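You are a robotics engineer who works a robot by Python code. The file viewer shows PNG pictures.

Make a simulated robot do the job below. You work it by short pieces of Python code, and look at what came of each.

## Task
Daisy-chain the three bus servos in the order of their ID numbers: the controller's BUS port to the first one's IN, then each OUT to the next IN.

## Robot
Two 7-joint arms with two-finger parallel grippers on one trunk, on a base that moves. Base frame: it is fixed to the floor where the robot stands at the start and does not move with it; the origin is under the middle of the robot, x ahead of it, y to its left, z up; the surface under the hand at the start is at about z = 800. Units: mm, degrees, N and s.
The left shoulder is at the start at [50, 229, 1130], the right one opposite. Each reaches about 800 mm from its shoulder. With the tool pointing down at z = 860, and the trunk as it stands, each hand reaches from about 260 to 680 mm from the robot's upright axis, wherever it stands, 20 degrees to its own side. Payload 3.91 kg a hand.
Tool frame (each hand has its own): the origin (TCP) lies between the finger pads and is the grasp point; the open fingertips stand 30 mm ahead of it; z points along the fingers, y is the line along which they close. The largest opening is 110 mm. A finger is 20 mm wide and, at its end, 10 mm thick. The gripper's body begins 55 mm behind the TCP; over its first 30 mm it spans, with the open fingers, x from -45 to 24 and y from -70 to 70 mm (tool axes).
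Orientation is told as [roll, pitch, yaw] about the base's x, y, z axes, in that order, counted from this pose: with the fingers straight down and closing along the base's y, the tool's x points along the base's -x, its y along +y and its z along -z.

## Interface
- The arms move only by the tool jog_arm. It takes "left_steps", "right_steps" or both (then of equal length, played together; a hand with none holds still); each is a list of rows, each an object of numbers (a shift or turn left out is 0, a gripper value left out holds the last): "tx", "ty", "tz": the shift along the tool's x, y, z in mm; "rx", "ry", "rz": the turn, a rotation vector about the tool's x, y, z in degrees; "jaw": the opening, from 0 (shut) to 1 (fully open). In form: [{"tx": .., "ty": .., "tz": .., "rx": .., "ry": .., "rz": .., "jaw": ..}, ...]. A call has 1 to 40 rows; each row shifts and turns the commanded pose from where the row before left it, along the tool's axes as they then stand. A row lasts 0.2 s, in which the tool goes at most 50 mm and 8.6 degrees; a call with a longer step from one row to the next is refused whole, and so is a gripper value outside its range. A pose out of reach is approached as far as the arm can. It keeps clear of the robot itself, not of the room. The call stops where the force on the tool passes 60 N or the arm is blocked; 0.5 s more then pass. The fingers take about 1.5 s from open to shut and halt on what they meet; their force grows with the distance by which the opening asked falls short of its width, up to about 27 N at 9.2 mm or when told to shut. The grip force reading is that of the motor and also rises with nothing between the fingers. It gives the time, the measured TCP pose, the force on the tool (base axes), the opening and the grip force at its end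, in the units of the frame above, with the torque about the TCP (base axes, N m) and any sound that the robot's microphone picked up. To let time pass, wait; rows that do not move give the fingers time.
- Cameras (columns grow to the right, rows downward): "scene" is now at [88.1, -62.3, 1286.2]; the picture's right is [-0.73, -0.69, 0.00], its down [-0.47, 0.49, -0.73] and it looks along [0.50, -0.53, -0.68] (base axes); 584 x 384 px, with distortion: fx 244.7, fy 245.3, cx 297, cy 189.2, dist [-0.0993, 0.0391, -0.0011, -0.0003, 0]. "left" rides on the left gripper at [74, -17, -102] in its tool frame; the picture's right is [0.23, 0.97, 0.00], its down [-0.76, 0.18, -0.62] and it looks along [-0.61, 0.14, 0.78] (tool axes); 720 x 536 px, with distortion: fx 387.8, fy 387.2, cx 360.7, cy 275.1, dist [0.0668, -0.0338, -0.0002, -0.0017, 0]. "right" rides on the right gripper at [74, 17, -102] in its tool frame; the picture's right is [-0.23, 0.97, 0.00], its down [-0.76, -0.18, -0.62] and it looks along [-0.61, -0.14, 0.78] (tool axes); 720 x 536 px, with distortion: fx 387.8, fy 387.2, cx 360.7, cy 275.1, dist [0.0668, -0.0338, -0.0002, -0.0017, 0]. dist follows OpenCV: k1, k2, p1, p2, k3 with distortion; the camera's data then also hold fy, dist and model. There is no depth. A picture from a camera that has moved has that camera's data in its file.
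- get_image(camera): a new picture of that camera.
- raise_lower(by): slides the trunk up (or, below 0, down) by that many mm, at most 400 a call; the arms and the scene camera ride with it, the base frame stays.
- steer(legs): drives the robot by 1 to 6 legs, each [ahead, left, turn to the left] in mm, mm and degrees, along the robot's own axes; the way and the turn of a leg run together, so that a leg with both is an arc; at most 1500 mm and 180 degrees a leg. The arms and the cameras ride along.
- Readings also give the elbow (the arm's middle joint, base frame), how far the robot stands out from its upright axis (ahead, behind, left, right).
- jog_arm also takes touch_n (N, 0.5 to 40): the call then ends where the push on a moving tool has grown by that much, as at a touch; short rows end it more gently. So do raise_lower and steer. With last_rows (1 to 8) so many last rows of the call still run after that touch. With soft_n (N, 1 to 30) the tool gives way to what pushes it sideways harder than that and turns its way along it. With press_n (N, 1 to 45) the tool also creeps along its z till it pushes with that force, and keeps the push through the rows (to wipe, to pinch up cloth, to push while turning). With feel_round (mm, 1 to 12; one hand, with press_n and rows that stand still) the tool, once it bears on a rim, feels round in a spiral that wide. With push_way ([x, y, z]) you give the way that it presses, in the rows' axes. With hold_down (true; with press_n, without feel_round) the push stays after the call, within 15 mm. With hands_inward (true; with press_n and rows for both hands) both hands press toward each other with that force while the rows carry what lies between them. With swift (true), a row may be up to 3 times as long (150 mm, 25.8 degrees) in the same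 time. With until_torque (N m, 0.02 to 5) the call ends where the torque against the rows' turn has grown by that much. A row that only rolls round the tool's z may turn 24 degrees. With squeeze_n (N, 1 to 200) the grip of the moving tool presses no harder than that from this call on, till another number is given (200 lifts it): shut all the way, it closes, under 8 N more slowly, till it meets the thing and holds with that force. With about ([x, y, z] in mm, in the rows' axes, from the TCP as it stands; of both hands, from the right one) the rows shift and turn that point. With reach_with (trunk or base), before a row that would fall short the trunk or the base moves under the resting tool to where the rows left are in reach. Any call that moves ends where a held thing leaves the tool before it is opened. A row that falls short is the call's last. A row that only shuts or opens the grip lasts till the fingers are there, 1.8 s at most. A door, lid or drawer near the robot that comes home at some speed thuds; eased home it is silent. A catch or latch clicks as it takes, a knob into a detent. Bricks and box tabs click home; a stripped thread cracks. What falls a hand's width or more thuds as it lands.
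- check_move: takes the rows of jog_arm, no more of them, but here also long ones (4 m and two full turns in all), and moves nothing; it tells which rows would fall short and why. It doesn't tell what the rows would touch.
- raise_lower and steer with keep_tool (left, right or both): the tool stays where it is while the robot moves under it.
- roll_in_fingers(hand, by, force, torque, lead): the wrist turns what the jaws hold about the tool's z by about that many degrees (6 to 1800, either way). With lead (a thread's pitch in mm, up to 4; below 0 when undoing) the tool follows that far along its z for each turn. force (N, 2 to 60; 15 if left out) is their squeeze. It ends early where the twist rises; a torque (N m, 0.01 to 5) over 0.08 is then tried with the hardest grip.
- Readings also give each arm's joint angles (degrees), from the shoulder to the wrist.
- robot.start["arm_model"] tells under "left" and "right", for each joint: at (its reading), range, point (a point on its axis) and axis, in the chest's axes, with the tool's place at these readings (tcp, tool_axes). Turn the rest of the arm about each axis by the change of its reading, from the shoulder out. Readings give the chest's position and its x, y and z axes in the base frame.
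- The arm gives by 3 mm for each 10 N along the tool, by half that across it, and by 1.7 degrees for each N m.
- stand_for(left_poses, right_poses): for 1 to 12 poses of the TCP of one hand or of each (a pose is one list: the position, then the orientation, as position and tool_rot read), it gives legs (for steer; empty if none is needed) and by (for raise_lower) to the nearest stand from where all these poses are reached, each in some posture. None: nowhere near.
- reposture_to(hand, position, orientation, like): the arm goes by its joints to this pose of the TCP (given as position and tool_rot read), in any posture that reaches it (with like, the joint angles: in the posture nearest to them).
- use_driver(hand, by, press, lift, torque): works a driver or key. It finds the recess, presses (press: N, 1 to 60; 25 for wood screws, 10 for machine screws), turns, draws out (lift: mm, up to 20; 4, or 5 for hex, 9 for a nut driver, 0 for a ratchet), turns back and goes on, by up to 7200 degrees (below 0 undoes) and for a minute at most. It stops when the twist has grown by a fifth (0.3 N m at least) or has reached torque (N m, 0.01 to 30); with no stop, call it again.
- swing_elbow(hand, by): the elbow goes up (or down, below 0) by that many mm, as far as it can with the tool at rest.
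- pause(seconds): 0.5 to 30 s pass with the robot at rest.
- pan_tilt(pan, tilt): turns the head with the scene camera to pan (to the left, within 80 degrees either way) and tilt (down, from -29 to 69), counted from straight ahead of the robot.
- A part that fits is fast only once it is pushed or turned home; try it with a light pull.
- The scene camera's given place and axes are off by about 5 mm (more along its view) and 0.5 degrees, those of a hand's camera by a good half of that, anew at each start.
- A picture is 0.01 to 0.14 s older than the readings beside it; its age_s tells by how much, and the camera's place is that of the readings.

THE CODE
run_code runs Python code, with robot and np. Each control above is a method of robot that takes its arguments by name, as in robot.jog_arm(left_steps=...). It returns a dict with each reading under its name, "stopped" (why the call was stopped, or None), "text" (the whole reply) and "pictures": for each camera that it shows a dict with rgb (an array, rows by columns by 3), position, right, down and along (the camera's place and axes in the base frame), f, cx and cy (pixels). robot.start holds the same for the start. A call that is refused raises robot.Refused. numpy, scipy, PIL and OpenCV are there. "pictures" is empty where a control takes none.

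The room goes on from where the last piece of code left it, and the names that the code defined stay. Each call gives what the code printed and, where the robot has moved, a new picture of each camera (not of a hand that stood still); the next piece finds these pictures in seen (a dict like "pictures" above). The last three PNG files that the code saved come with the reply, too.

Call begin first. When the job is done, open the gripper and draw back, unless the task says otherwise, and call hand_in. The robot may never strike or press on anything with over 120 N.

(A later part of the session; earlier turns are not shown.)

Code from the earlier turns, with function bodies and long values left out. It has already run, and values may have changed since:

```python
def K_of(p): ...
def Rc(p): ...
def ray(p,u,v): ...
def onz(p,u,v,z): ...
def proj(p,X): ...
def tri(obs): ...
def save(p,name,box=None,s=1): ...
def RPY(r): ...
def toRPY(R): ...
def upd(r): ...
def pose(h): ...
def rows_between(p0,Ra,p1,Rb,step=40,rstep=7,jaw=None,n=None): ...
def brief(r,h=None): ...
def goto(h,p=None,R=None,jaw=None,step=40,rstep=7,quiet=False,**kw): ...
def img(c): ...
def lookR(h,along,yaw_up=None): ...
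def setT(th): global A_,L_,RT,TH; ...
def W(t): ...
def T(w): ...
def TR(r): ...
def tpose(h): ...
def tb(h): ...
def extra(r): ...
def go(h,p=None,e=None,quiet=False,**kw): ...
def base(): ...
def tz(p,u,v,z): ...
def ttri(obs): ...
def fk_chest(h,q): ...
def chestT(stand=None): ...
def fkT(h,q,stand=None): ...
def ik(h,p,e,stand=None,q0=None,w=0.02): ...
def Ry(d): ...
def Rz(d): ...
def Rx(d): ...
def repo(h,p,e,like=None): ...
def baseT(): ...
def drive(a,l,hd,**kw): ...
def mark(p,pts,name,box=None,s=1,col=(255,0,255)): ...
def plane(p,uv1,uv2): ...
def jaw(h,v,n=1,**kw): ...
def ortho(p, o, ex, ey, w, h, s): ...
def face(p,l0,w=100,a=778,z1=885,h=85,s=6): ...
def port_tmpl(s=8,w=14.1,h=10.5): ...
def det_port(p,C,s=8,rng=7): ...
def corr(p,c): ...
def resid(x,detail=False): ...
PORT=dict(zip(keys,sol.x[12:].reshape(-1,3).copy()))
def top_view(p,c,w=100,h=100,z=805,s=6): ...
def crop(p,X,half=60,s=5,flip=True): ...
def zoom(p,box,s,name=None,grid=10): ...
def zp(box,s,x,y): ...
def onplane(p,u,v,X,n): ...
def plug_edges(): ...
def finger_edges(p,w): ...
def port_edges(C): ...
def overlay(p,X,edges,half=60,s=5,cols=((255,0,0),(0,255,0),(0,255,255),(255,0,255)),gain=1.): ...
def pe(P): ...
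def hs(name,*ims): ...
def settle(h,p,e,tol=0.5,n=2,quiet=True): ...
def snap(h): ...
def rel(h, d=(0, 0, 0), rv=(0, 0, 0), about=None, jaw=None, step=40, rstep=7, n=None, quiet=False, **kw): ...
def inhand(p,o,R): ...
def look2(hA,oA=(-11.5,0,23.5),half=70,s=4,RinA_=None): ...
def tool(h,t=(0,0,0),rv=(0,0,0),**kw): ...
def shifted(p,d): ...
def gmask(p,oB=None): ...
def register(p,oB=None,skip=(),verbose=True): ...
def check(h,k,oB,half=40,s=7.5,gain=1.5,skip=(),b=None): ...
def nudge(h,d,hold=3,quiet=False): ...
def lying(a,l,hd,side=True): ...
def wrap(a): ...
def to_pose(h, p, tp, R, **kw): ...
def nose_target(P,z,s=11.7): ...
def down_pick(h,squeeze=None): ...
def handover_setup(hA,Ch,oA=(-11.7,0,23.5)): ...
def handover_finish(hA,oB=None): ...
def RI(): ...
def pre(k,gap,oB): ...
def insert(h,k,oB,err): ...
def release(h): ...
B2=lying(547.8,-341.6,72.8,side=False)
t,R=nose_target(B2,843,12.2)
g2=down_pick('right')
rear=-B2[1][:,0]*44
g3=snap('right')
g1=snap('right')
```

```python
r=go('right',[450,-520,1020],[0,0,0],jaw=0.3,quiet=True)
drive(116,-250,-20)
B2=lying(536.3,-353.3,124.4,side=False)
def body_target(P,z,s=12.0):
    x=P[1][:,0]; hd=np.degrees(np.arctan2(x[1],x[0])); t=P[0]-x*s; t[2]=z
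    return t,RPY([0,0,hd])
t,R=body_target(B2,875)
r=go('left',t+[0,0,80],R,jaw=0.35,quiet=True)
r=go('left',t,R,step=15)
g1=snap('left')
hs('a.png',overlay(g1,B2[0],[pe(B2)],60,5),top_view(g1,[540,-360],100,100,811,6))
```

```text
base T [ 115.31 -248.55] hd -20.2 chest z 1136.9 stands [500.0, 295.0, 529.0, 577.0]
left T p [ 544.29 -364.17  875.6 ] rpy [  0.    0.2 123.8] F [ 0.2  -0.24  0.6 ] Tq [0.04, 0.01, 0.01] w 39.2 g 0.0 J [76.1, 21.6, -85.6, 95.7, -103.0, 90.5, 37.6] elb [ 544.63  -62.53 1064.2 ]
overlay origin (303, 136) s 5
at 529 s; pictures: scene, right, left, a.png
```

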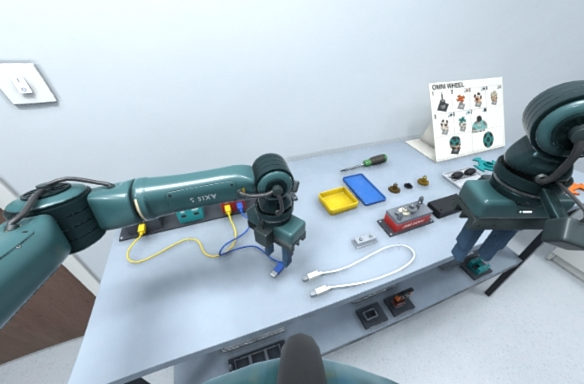

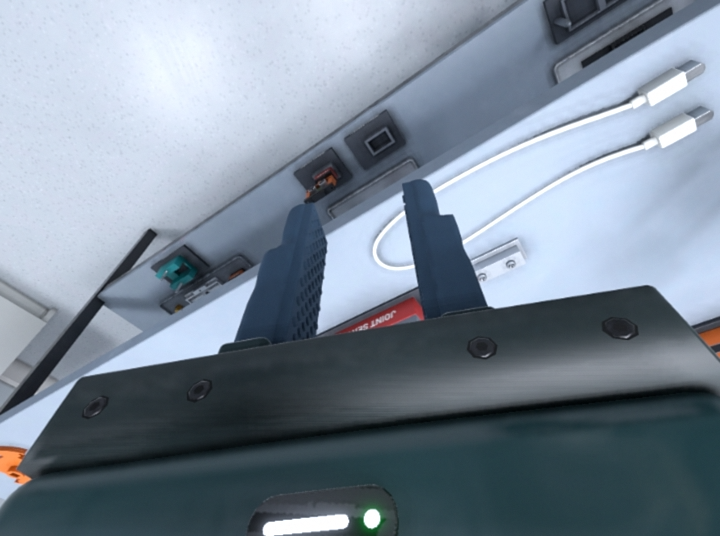

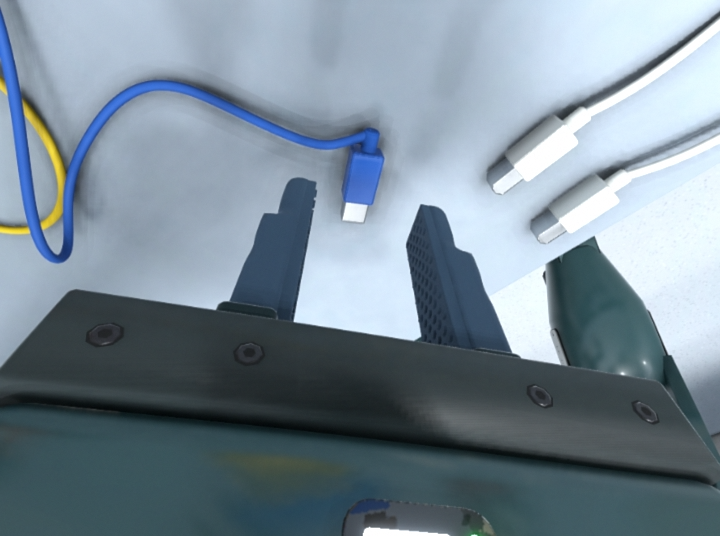

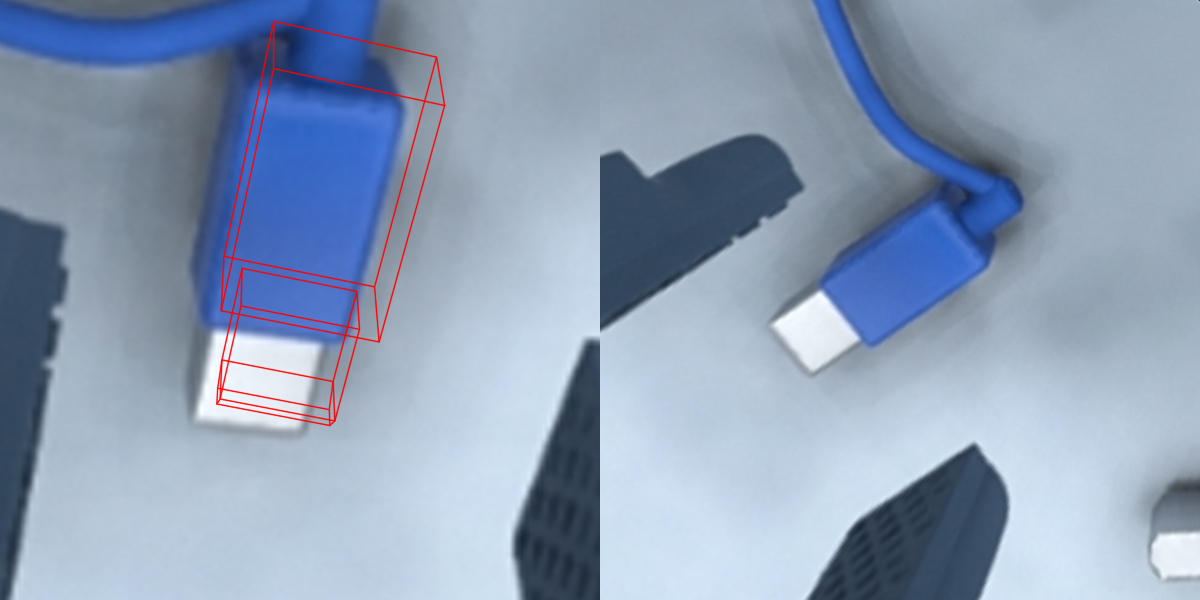

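```python
B2=(B2[0]+g1['tR']@np.array([-1.0,-3.2,0]),B2[1])
t,R=body_target(B2,846,11.8)
r=to_pose('left',g1,t,R,jaw=0.225,step=8,touch_n=4)
g2=down_pick('left')
print(g2['tR'].T@(B2[0]-g2['tp']),g2['tp'])
hs('a.png',overlay(g2,B2[0]-B2[1][:,0]*8,[pe(B2),finger_edges(g2,24.5)],80,5))
```

```text
left T p [ 541.69 -361.86  845.7 ] rpy [ -0.1   0.1 124.2] F [0.23 0.52 0.6 ] Tq [0.02, -0.02, 0.02] w 24.9 g 0.1 J [73.3, 21.6, -87.5, 94.8, -105.9, 87.6, 37.7] elb [ 542.6   -58.38 1054.  ]
left T p [ 542.35 -361.92  828.9 ] rpy [ -0.1   0.1 124.2] F [-0.86  0.85  0.8 ] Tq [-0.01, -0.01, 0.01] w 24.9 g 0.0 J [72.0, 21.3, -88.4, 93.5, -107.1, 86.1, 37.2] elb [ 538.14  -64.6  1044.5 ]
STOP: stopped in row 13 (left hand): the force on the tool changed by as much as was asked; the commanded pose now l
[-13.3   -1.76  27.29] [ 544.37 -362.63  832.73]
overlay origin (277, 149) s 5
at 534 s; pictures: scene, left, a.png
```

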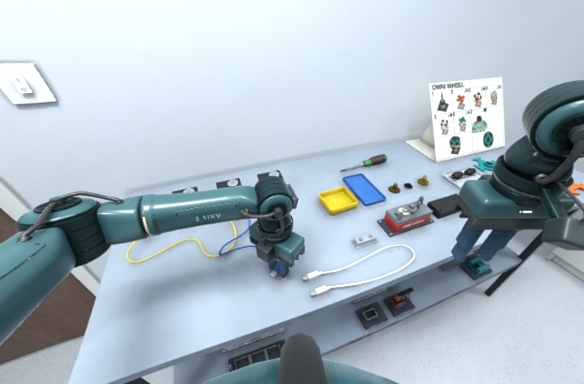

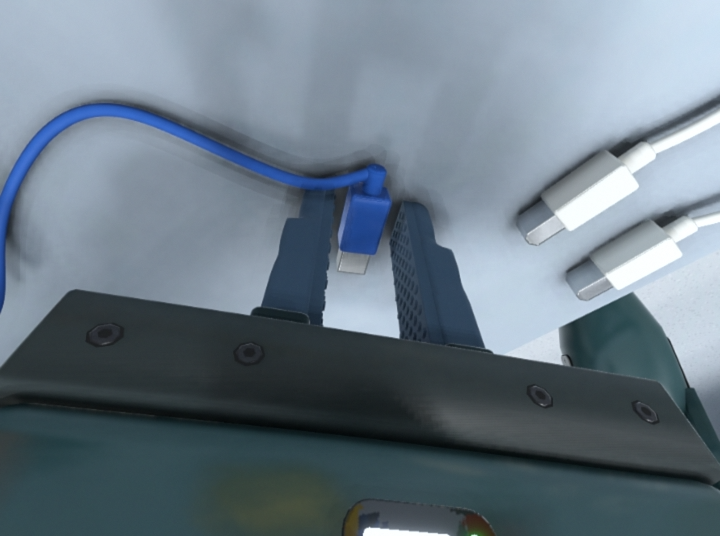

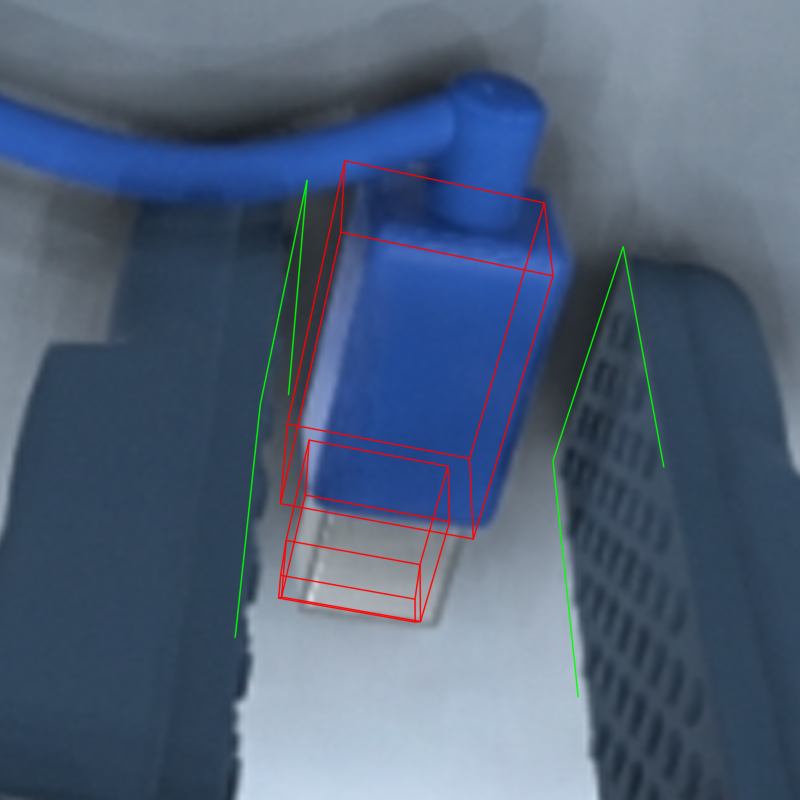

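```python
r=jaw('left',0.0)
r=rel('left',[0,10,70],step=10)
PITCH=0; RinB=RPY([0,0,0]).T
oB=np.array([-12.5,-0.3,25.0])
b=snap('left'); P=inhand(b,oB,RinB)
hs('a.png',overlay(b,P[0]-P[1][:,0]*8,[pe(P)],80,5))
```

```text
left T p [ 543.33 -362.51  831.7 ] rpy [  0.    0.2 124.9] F [-0.35  0.62  1.1 ] Tq [-0.04, 0.0, -0.03] w 14.1 g 27.0 J [72.1, 21.3, -88.3, 93.7, -107.1, 86.3, 37.8] elb [ 536.82  -60.07 1045.3 ]
left T p [ 541.65 -350.94  902.8 ] rpy [  0.    0.2 124.8] F [-0.62 -0.35 -0.6 ] Tq [-0.01, 0.01, 0.02] w 14.1 g 26.7 J [78.1, 24.0, -83.6, 99.1, -100.7, 93.1, 39.3] elb [ 545.86  -51.01 1078.  ]
overlay origin (281, 151) s 5
at 537 s; pictures: scene, left, a.png
```

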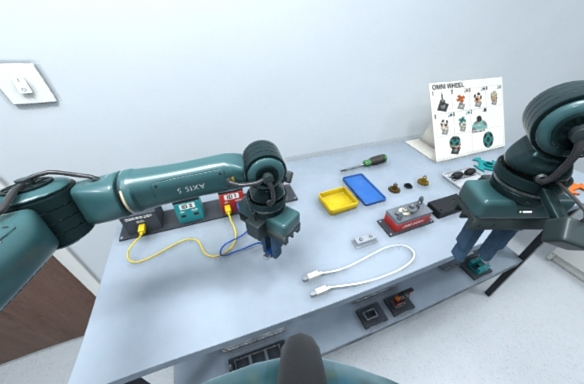

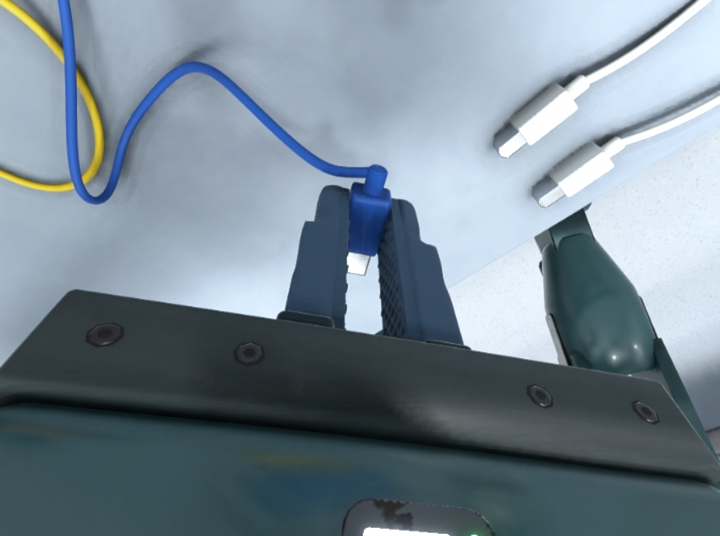

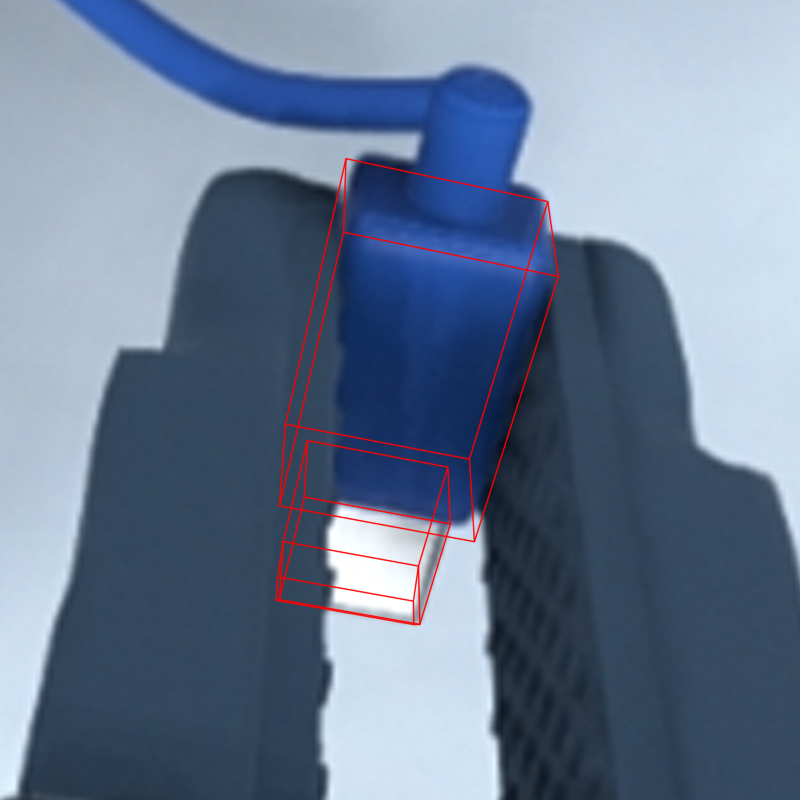

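```python
r=upd(robot.pan_tilt(pan=20,tilt=42))
ANCH=np.array([741,-314,832.])
def rear(h): 
    p,R=pose(h); R=RT.T@R; return T(p)+R@oB+R@RinB@np.array([-32,0,0])
r=go('left',[500,-260,940],[0,0,170],step=10,touch_n=2)
r=go('left',[470,-190,960],[0,0,200],step=5,touch_n=2)
print(np.linalg.norm(rear('left')-ANCH))
save(img('scene'),'a.png',(170,130,400,330),4)
```

```text
left T p [ 501.23 -262.56  940.3 ] rpy [  0.1  -0.1 169.7] F [-0.54  0.01 -0.6 ] Tq [-0.03, 0.03, -0.01] w 14.1 g 26.4 J [77.3, 40.0, -77.4, 121.5, -96.0, 98.7, 89.8] elb [ 533.8    32.76 1082.4 ]
left T p [ 470.64 -189.69  960.4 ] rpy [  -0.1    0.2 -159.9] F [ 1.08 -0.01  0.1 ] Tq [-0.03, -0.03, 0.0] w 14.1 g 27.1 J [76.8, 53.8, -72.7, 135.8, -90.7, 100.4, 121.0] elb [ 504.86  102.74 1099.8 ]
302.50289805172235
at 547 s; pictures: scene, left, a.png
```

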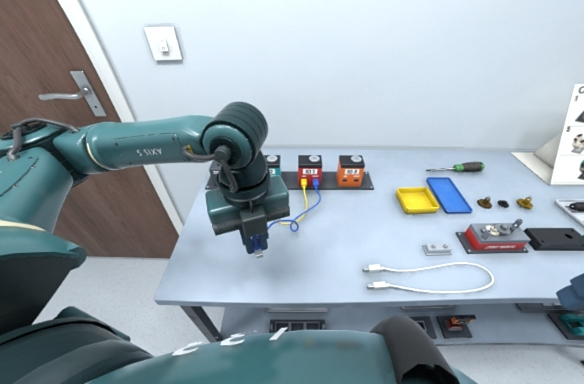

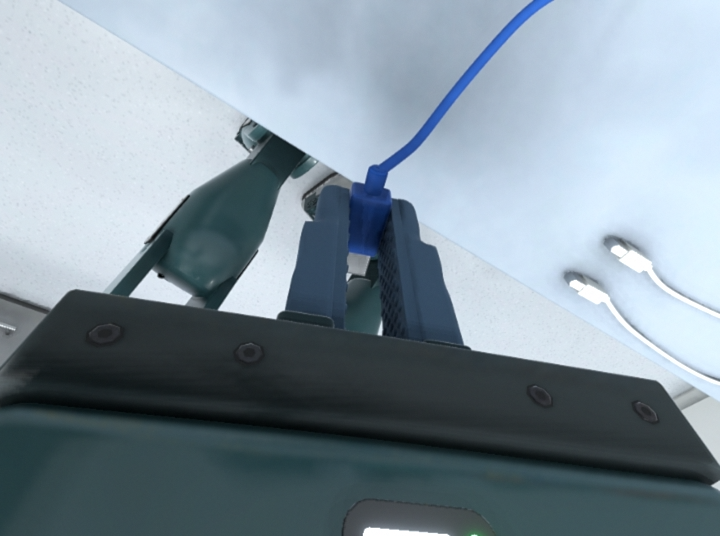

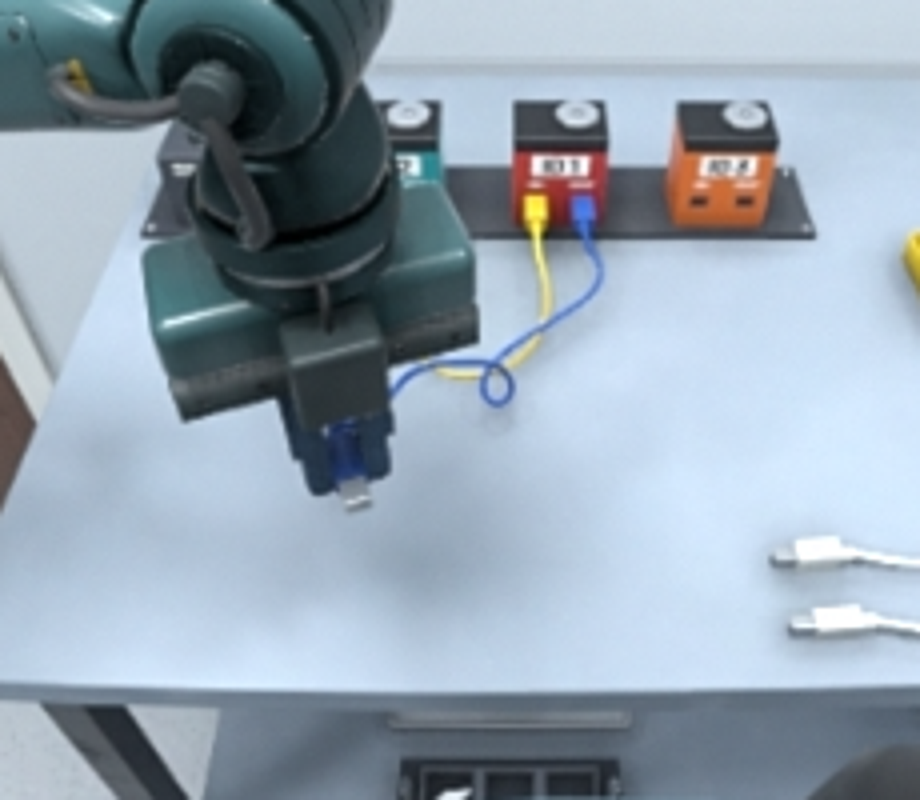

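```python
r=go('left',[520,-190,960],[0,0,120],step=8,rstep=5,touch_n=3,quiet=True)
r=go('left',[560,-180,950],[0,0,50],step=8,rstep=5,touch_n=3,quiet=True)
r=go('left',[575,-170,930],[0,0,0],step=8,rstep=5,touch_n=3,quiet=True)
save(img('scene'),'a.png',(170,130,400,330),3)
r=go('left',[620,-165,880],[0,0,0],step=8,touch_n=3,quiet=True)
r=go('left',[690,-162,870],[0,0,0],step=8,touch_n=3)
save(img('scene'),'b.png',(170,130,400,330),3)
```

```text
left T p [ 690.58 -162.17  870.3 ] rpy [-0.1  0.  -0. ] F [ 0.4  -0.49 -1.  ] Tq [0.01, -0.01, -0.01] w 14.1 g 27.2 J [73.1, 49.1, -78.9, 87.8, -100.9, 87.8, -121.9] elb [ 511.7   78.9 1075.5]
at 563 s; pictures: scene, left, a.png, b.png
```

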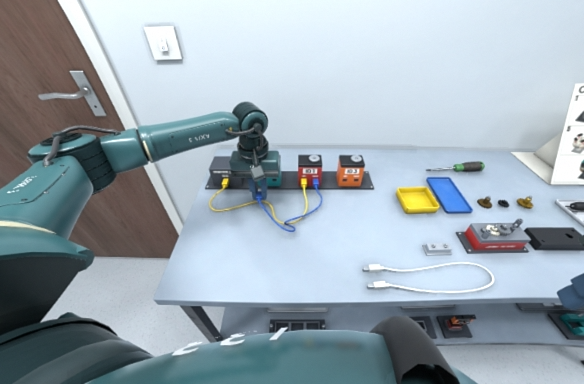

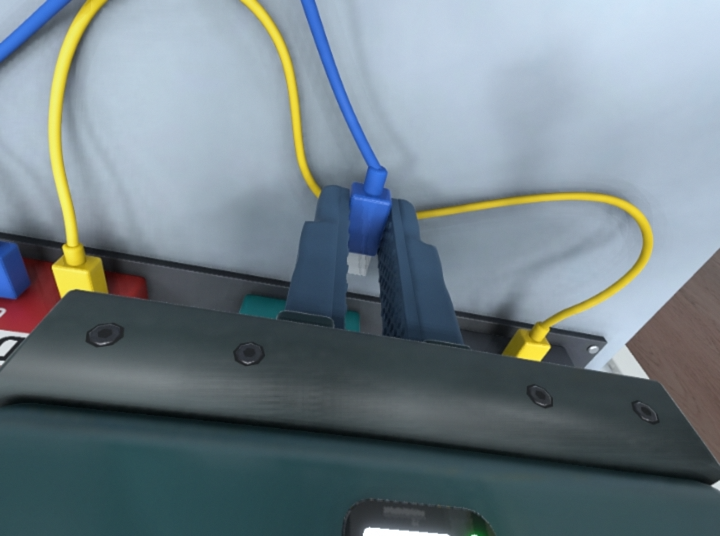

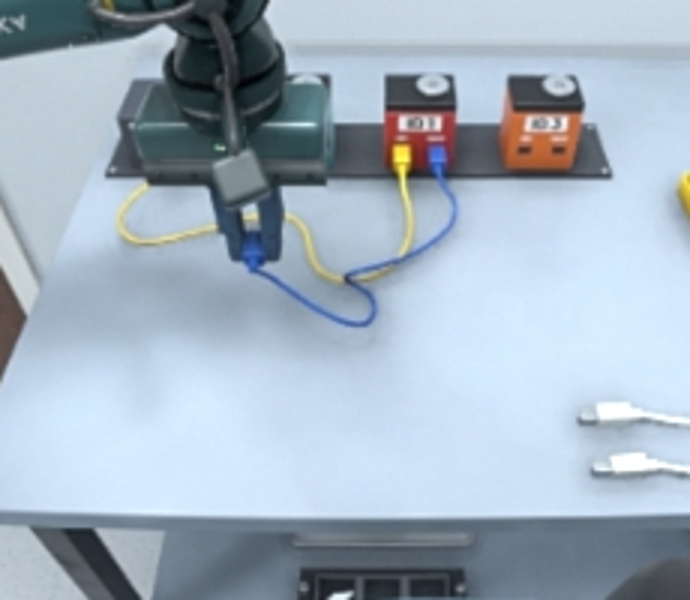

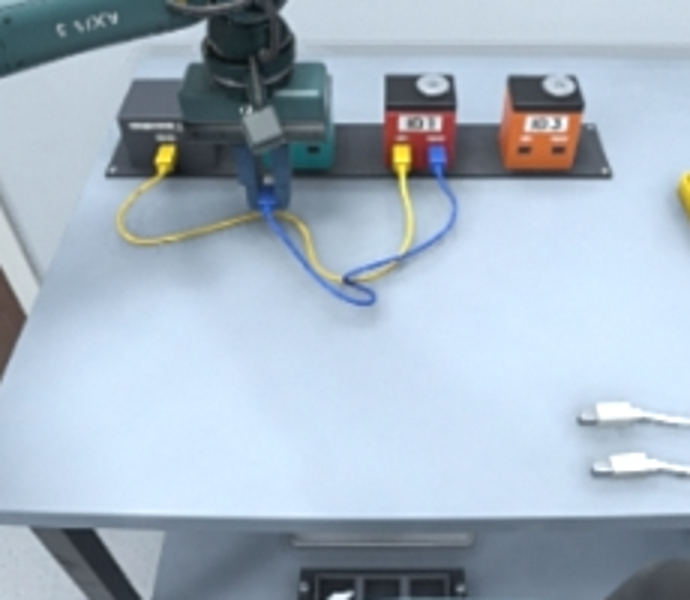

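```python
r=go('left',pre('2IN',10,oB),RI(),step=6,touch_n=4)
b,P=check('left','2IN',oB,skip=('1IN','BUS','1OUT'))
```

```text
left T p [ 738.02 -158.44  858.1 ] rpy [ 0.  -0.1  0.1] F [ 0.04 -0.09 -0.6 ] Tq [-0.03, 0.02, -0.02] w 14.1 g 27.0 J [73.6, 43.3, -79.1, 72.6, -101.2, 86.1, -131.2] elb [ 524.     54.81 1072.6 ]
reg shift [0.44 0.45 0.3 ] {'2IN': (np.float64(0.83), 1036), '2OUT': (np.float64(0.97), 2308)}
tip-port [-10.07   1.5    1.56] rpy [-0.07 -0.01 -0.02]
overlay origin (306, 239) s 7.5
at 565 s; pictures: scene, left, a.png
```

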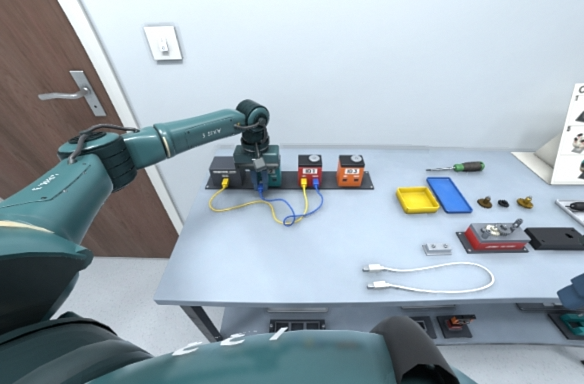

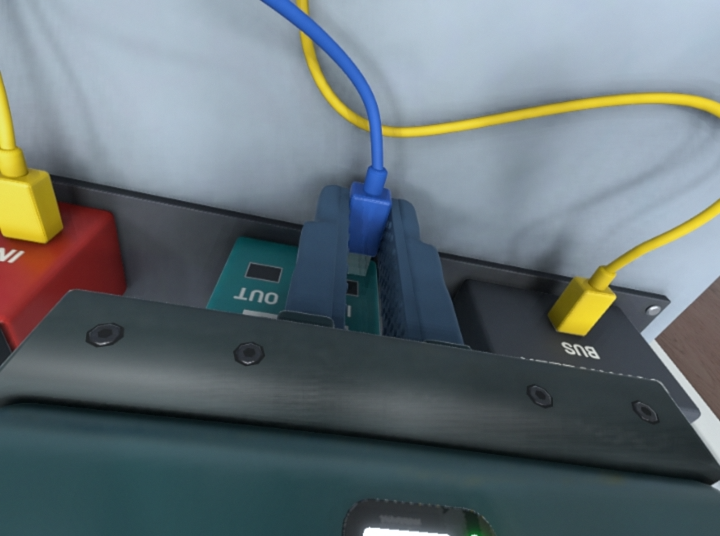

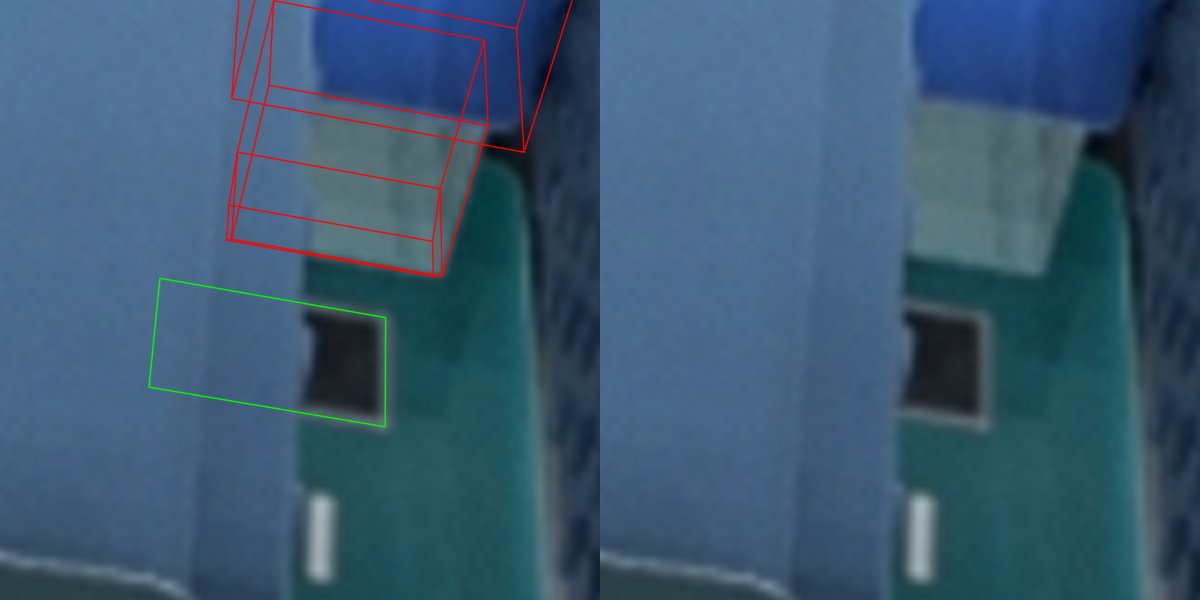

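```python
r=rel('left',[5,-1.5,-1.3],step=2,touch_n=4)
b,P=check('left','2IN',oB,skip=('1IN','BUS','1OUT'))
```

```text
left T p [ 742.19 -160.37  857.8 ] rpy [ 0.1 -0.1 -0. ] F [ 0.39 -0.17  0.  ] Tq [-0.01, 0.02, 0.01] w 14.1 g 26.4 J [73.8, 42.4, -79.1, 70.8, -101.2, 85.9, -132.0] elb [ 526.12   45.98 1071.4 ]
reg shift [1.15 0.41 1.67] {'2IN': (np.float64(0.94), 1295), '2OUT': (np.float64(0.97), 2175)}
tip-port [-5.12 -0.05  0.57] rpy [-0.09  0.02  0.03]
overlay origin (309, 235) s 7.5
at 566 s; pictures: scene, left, a.png
```

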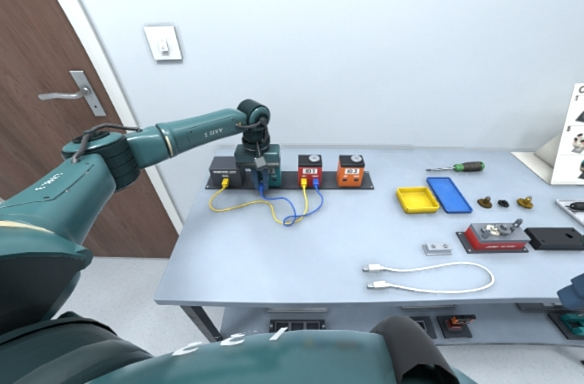

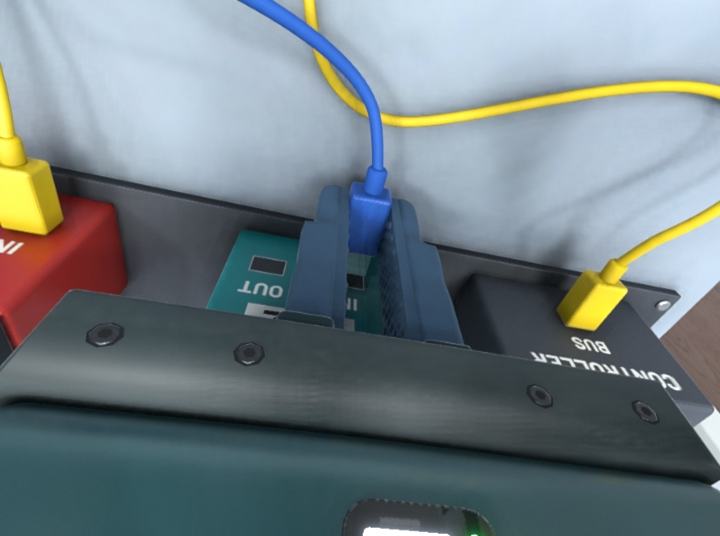

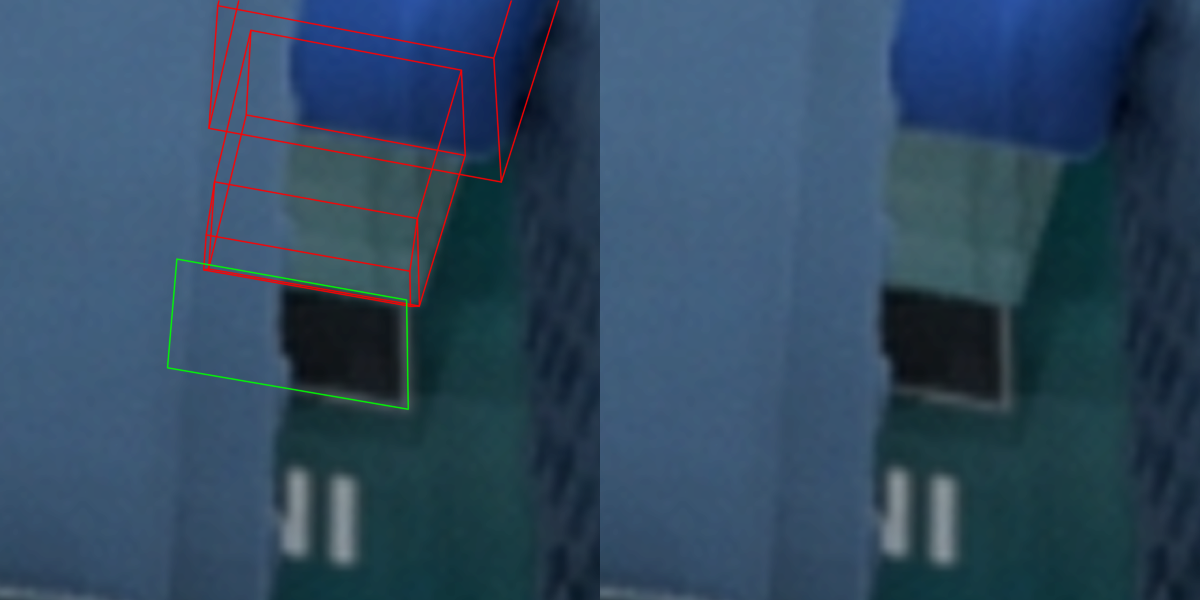

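```python
sn,F=insert('left','2IN',oB,np.array([-5.1,0.0,0.3]))
```

```text
cmd 0 tip [-1.05 -0.87 -0.63] F [ 0.39  0.37 -0.7 ] []
cmd 1 tip [ 0.39  0.65 -1.13] F [ 0.27 -0.43  0.1 ] []
cmd 2 tip [ 1.65  0.17 -0.23] F [ 0.19 -0.78 -0.5 ] []
cmd 3 tip [ 1.4  -0.57  0.07] F [-2.37  0.59  0.6 ] []
cmd 4 tip [ 1.94 -0.58  0.07] F [-2.48  0.33  0.5 ] []
cmd 5 tip [ 2.53 -0.55 -1.37] F [-2.85  0.72 -0.1 ] []
cmd 6 tip [ 3.87 -1.53 -3.07] F [-5.03 -0.01 -0.1 ] []
cmd 7 tip [ 4.29 -0.82 -1.56] F [-2.34 -0.05  0.  ] []
cmd 8 tip [ 6.02 -0.21 -0.92] F [-3.96  0.83 -0.2 ] []
cmd 9 tip [ 6.42 -0.21 -0.86] F [-4.77  0.41  0.  ] []
cmd 10 tip [ 7.32 -0.74 -1.56] F [-7.22  0.65  0.3 ] []
cmd 11 tip [ 7.24 -0.7  -1.65] F [-7.17 -0.3   0.5 ] []
cmd 12 tip [ 7.75 -1.47 -0.15] F [-8.28  0.34  0.6 ] []
cmd 13 tip [ 8.24 -1.47 -0.19] F [-10.76   1.21   1.4 ] []
cmd 14 tip [10.82 -0.78 -0.43] F [-8.31  0.97  0.9 ] []
cmd 15 tip [11.23 -0.77 -0.35] F [-7.91  0.49  0.6 ] ['heard: snap']
cmd 16 tip [12.18 -1.13  0.41] F [-8.88  1.61  0.  ] []
cmd 17 tip [12.5  -1.12  0.41] F [-10.27   1.61   1.4 ] []
cmd 18 tip [12.49 -1.21  0.37] F [-11.17   0.62   1.  ] []
cmd 19 tip [12.44 -1.17  0.32] F [-14.31   2.09   3.5 ] []
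cmd 20 tip [12.44 -1.17  0.32] F [-16.53   1.45   1.4 ] []
cmd 21 tip [12.54 -1.13  0.32] F [-19.3    2.52   2.1 ] []
at 583 s; pictures: scene, left
```

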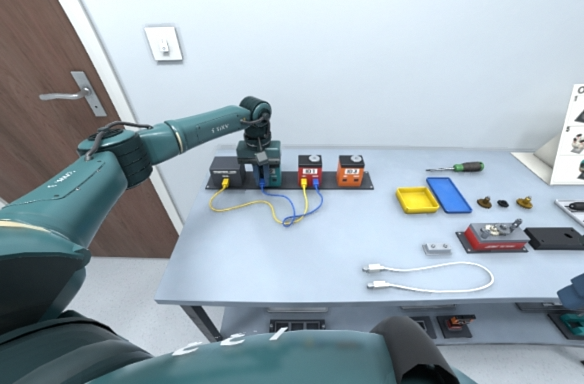

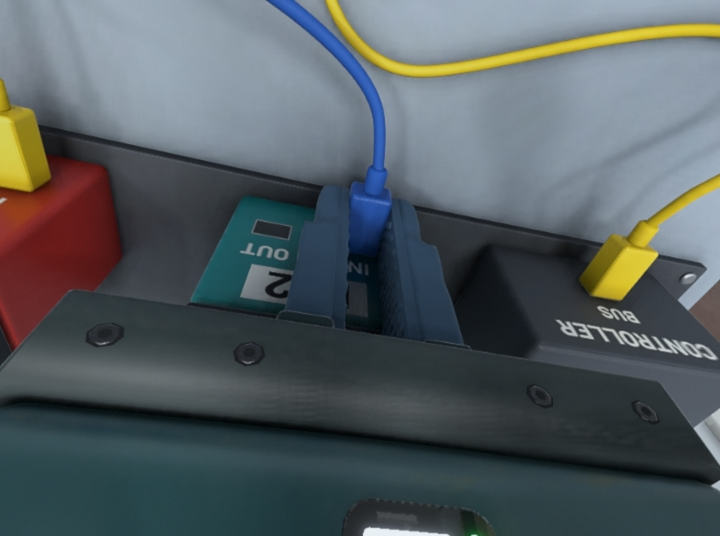

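```python
release('left')
r=go('left',[700,-170,905],[0,-10,0],jaw=0.7,quiet=True)
b=register(snap('left'),skip=('1IN','BUS','1OUT','2IN'))
i1=overlay(b,PORT['2IN']+[-10,-15,0],[pe((PORT['2IN'],np.eye(3)))],75,4)
r=go('left',[480,-80,1020],[0,0,0],jaw=0.3,quiet=True)
drive(116,-250,0)
W1=lying(458.5,-418.5,90)
t,R=nose_target(W1,880,12.2)
r=go('right',t+[0,0,70],[0,0,-90],jaw=0.45,quiet=True)
r=go('right',t,[0,0,-90],step=15)
g1=snap('right')
hs('a.png',i1,top_view(g1,[478,-425],100,100,815,6))
```

```text
pull [ 2.35 -2.2  -0.5 ] moved [-0.39  0.17 -0.2 ]
left T p [ 760.7  -159.44  855.2 ] rpy [-0.  -0.1 -0.1] F [ 0.25  0.74 -0.4 ] Tq [0.02, 0.02, 0.02] w 24.0 g 0.1 J [74.5, 40.0, -79.0, 64.8, -101.2, 85.6, -135.8] elb [ 531.35   37.71 1072.9 ]
left T p [ 761.37 -159.5   906.4 ] rpy [-0.  -0.1 -0.1] F [-0.16  0.69 -0.5 ] Tq [0.03, -0.04, 0.0] w 24.0 g 0.1 J [79.0, 41.0, -77.7, 66.9, -99.6, 91.2, -134.9] elb [ 534.31   38.1  1092.5 ]
reg shift [0.35 0.66 1.06] {'2OUT': (np.float64(0.99), 3976)}
overlay origin (258, 164) s 4
base T [ 112.8  -250.38] hd 0.1 chest z 1131.7 stands [380.0, 295.0, 594.0, 577.0]
right T p [ 458.37 -406.22  879.2 ] rpy [  0.1  -0.1 -89.8] F [ 0.47 -1.21  0.3 ] Tq [0.02, -0.0, -0.05] w 49.3 g 0.0 J [86.4, 47.3, -99.3, 126.7, -99.2, 82.1, -10.1] elb [ 386.04 -695.99 1118.  ]
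at 606 s; pictures: scene, right, left, a.png
```

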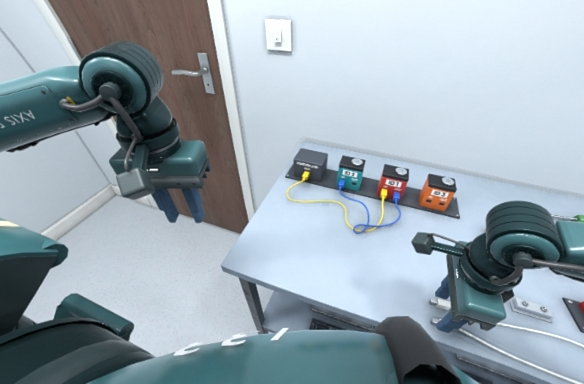

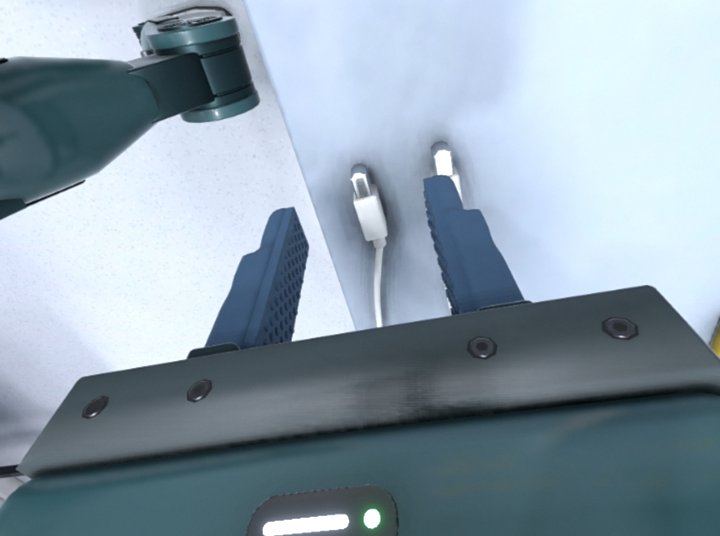

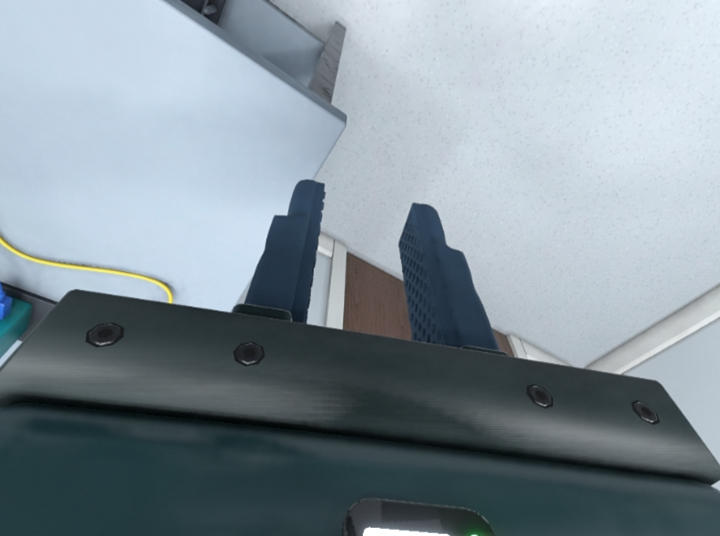

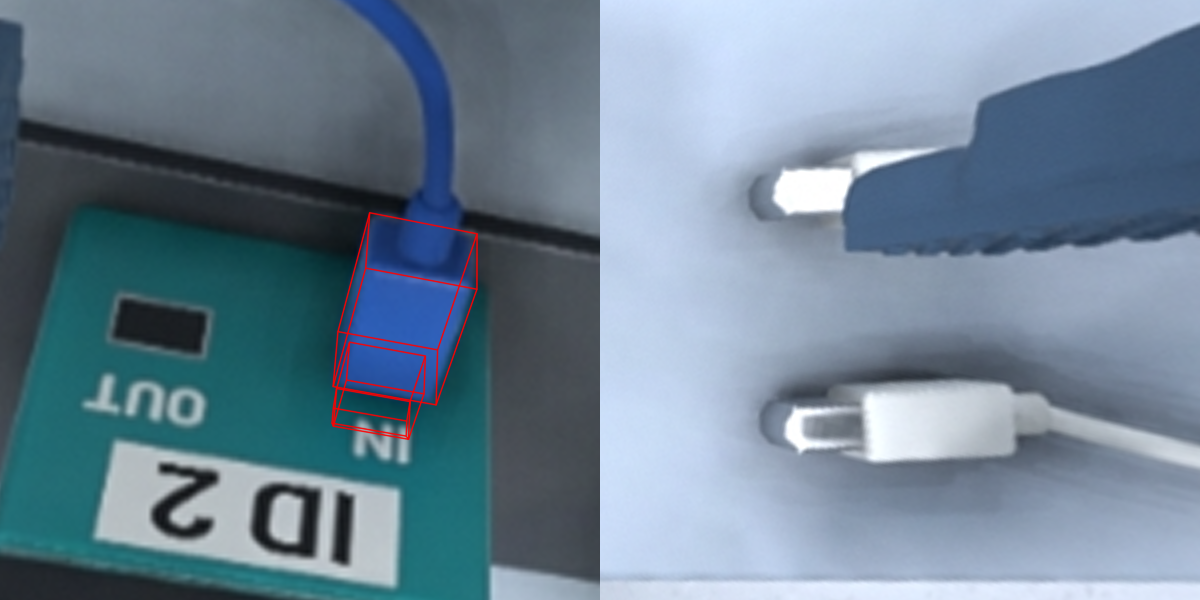

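```python
r=upd(robot.pan_tilt(pan=0,tilt=42))
W1=lying(456.7,-419.2,92.7)
t,R=nose_target(W1,843,12.2)
r=to_pose('right',g1,t+[0,0,15],R,jaw=0.19,step=10,n=3)
r=rel('right',[0,0,-15],step=6,touch_n=4,quiet=True)
g2=down_pick('right')
hs('a.png',overlay(g2,W1[0],[pe(W1),finger_edges(g2,21)],70,5))
print(g2['tR'].T@(W1[0]-g2['tp']))
```

```text
right T p [ 458.23 -405.85  856.6 ] rpy [  0.   -0.2 -87.5] F [-0.22  0.02 -0.3 ] Tq [-0.01, 0.02, 0.01] w 21.5 g 0.1 J [84.3, 46.6, -101.7, 125.9, -102.7, 79.7, -11.9] elb [ 387.49 -691.14 1105.3 ]
right T p [ 457.11 -405.74  830.1 ] rpy [  0.1  -0.1 -87.5] F [ 0.22 -0.02  1.  ] Tq [-0.02, 0.02, 0.0] w 21.5 g 0.0 J [81.1, 45.9, -103.5, 124.1, -106.7, 77.4, -11.8] elb [ 390.58 -693.6  1092.6 ]
STOP: stopped in row 10 (right hand): the force on the tool changed by as much as was asked; the commanded pose now 
overlay origin (298, 178) s 5
[-13.06  -0.28  24.67]
at 613 s; pictures: scene, right, a.png
```

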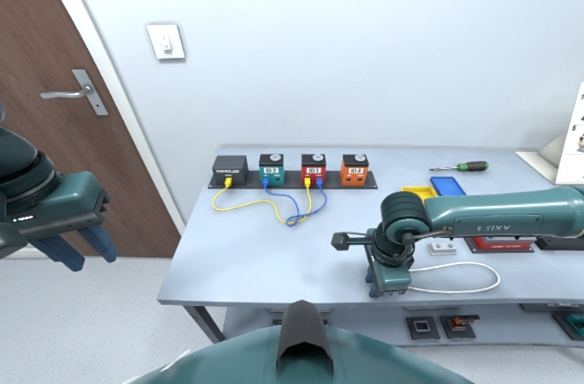

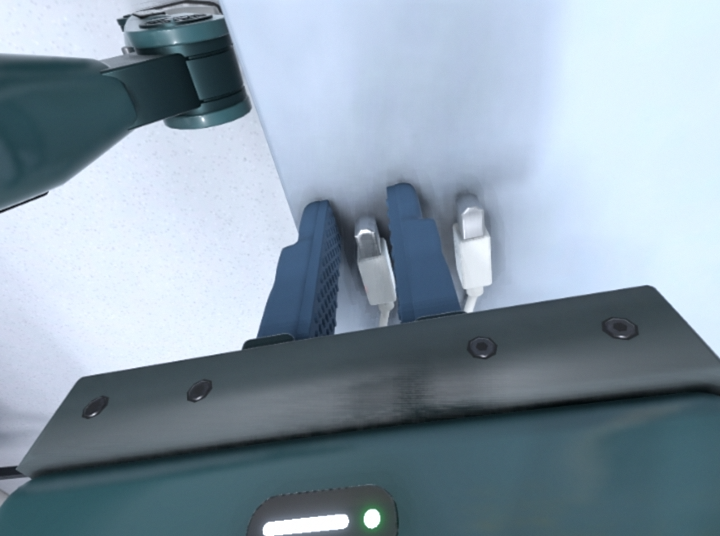

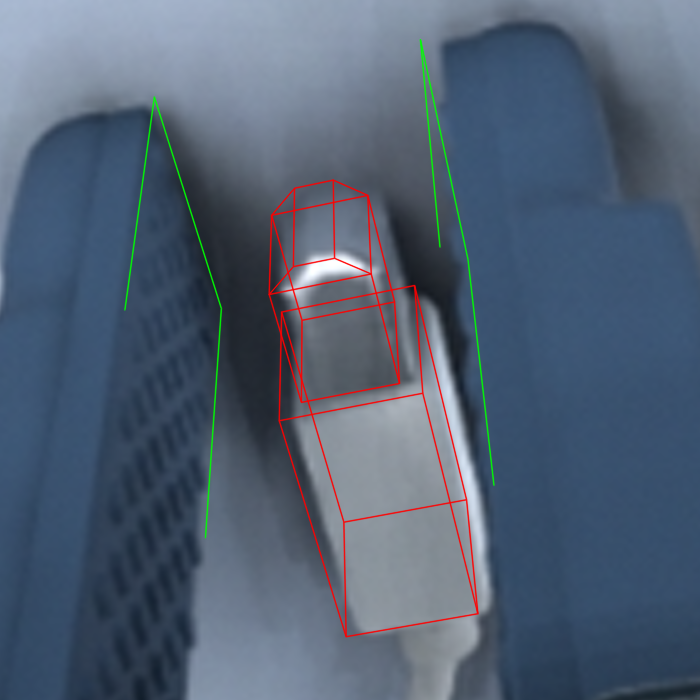

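```python
PITCH=-15; RinB=RPY([0,PITCH,0]).T
r=tool('right',[-0.9,0.4,0],quiet=True)
r=jaw('right',0.0)
r=rel('right',[10,20,60],step=10,quiet=True)
r=go('right',[480,-250,920],[0,0,-100],step=10,quiet=True)
r=go('right',[590,-240,950],[0,0,-179],step=10)
a,b,P=handover_setup('right',[610,-230,950])
```

```text
right T p [ 456.63 -407.54  831.2 ] rpy [  0.1  -0.1 -87.5] F [ 0.48 -0.14  0.6 ] Tq [0.03, 0.0, -0.04] w 7.0 g 27.2 J [81.2, 46.2, -103.4, 124.3, -106.5, 77.5, -12.0] elb [ 387.28 -691.44 1093.4 ]
right T p [ 590.03 -238.26  951.6 ] rpy [  -0.2    0.1 -178.9] F [ 0.45  0.5  -0.8 ] Tq [0.01, -0.04, -0.02] w 7.0 g 27.0 J [91.8, 10.3, -90.4, 81.6, -88.3, 89.9, 70.2] elb [ 473.18 -517.66 1140.5 ]
right T p [ 620.36 -248.53  965.7 ] rpy [-45.2   0.2 179.6] F [-0.48 -1.26  0.4 ] Tq [0.0, -0.01, 0.02] w 7.0 g 26.9 J [73.9, 29.3, -72.3, 88.0, -77.6, 61.8, 50.8] elb [ 433.84 -612.38 1059.6 ]
left T p [ 577.39 -180.22  999.8 ] rpy [-45.8 -10.5  10.6] F [ 0.47  0.72 -0.4 ] Tq [-0.02, 0.0, 0.0] w 32.9 g 0.1 J [70.6, 49.0, -66.3, 114.2, -91.6, 56.6, -113.3] elb [ 375.88  200.35 1065.4 ]
overlay origin (298, 177) s 4
overlay origin (283, 118) s 4
plug in B [-12.7   -2.12  77.53] rot [-179.96  -15.16 -179.63]
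at 626 s; pictures: scene, right, left, a.png
```

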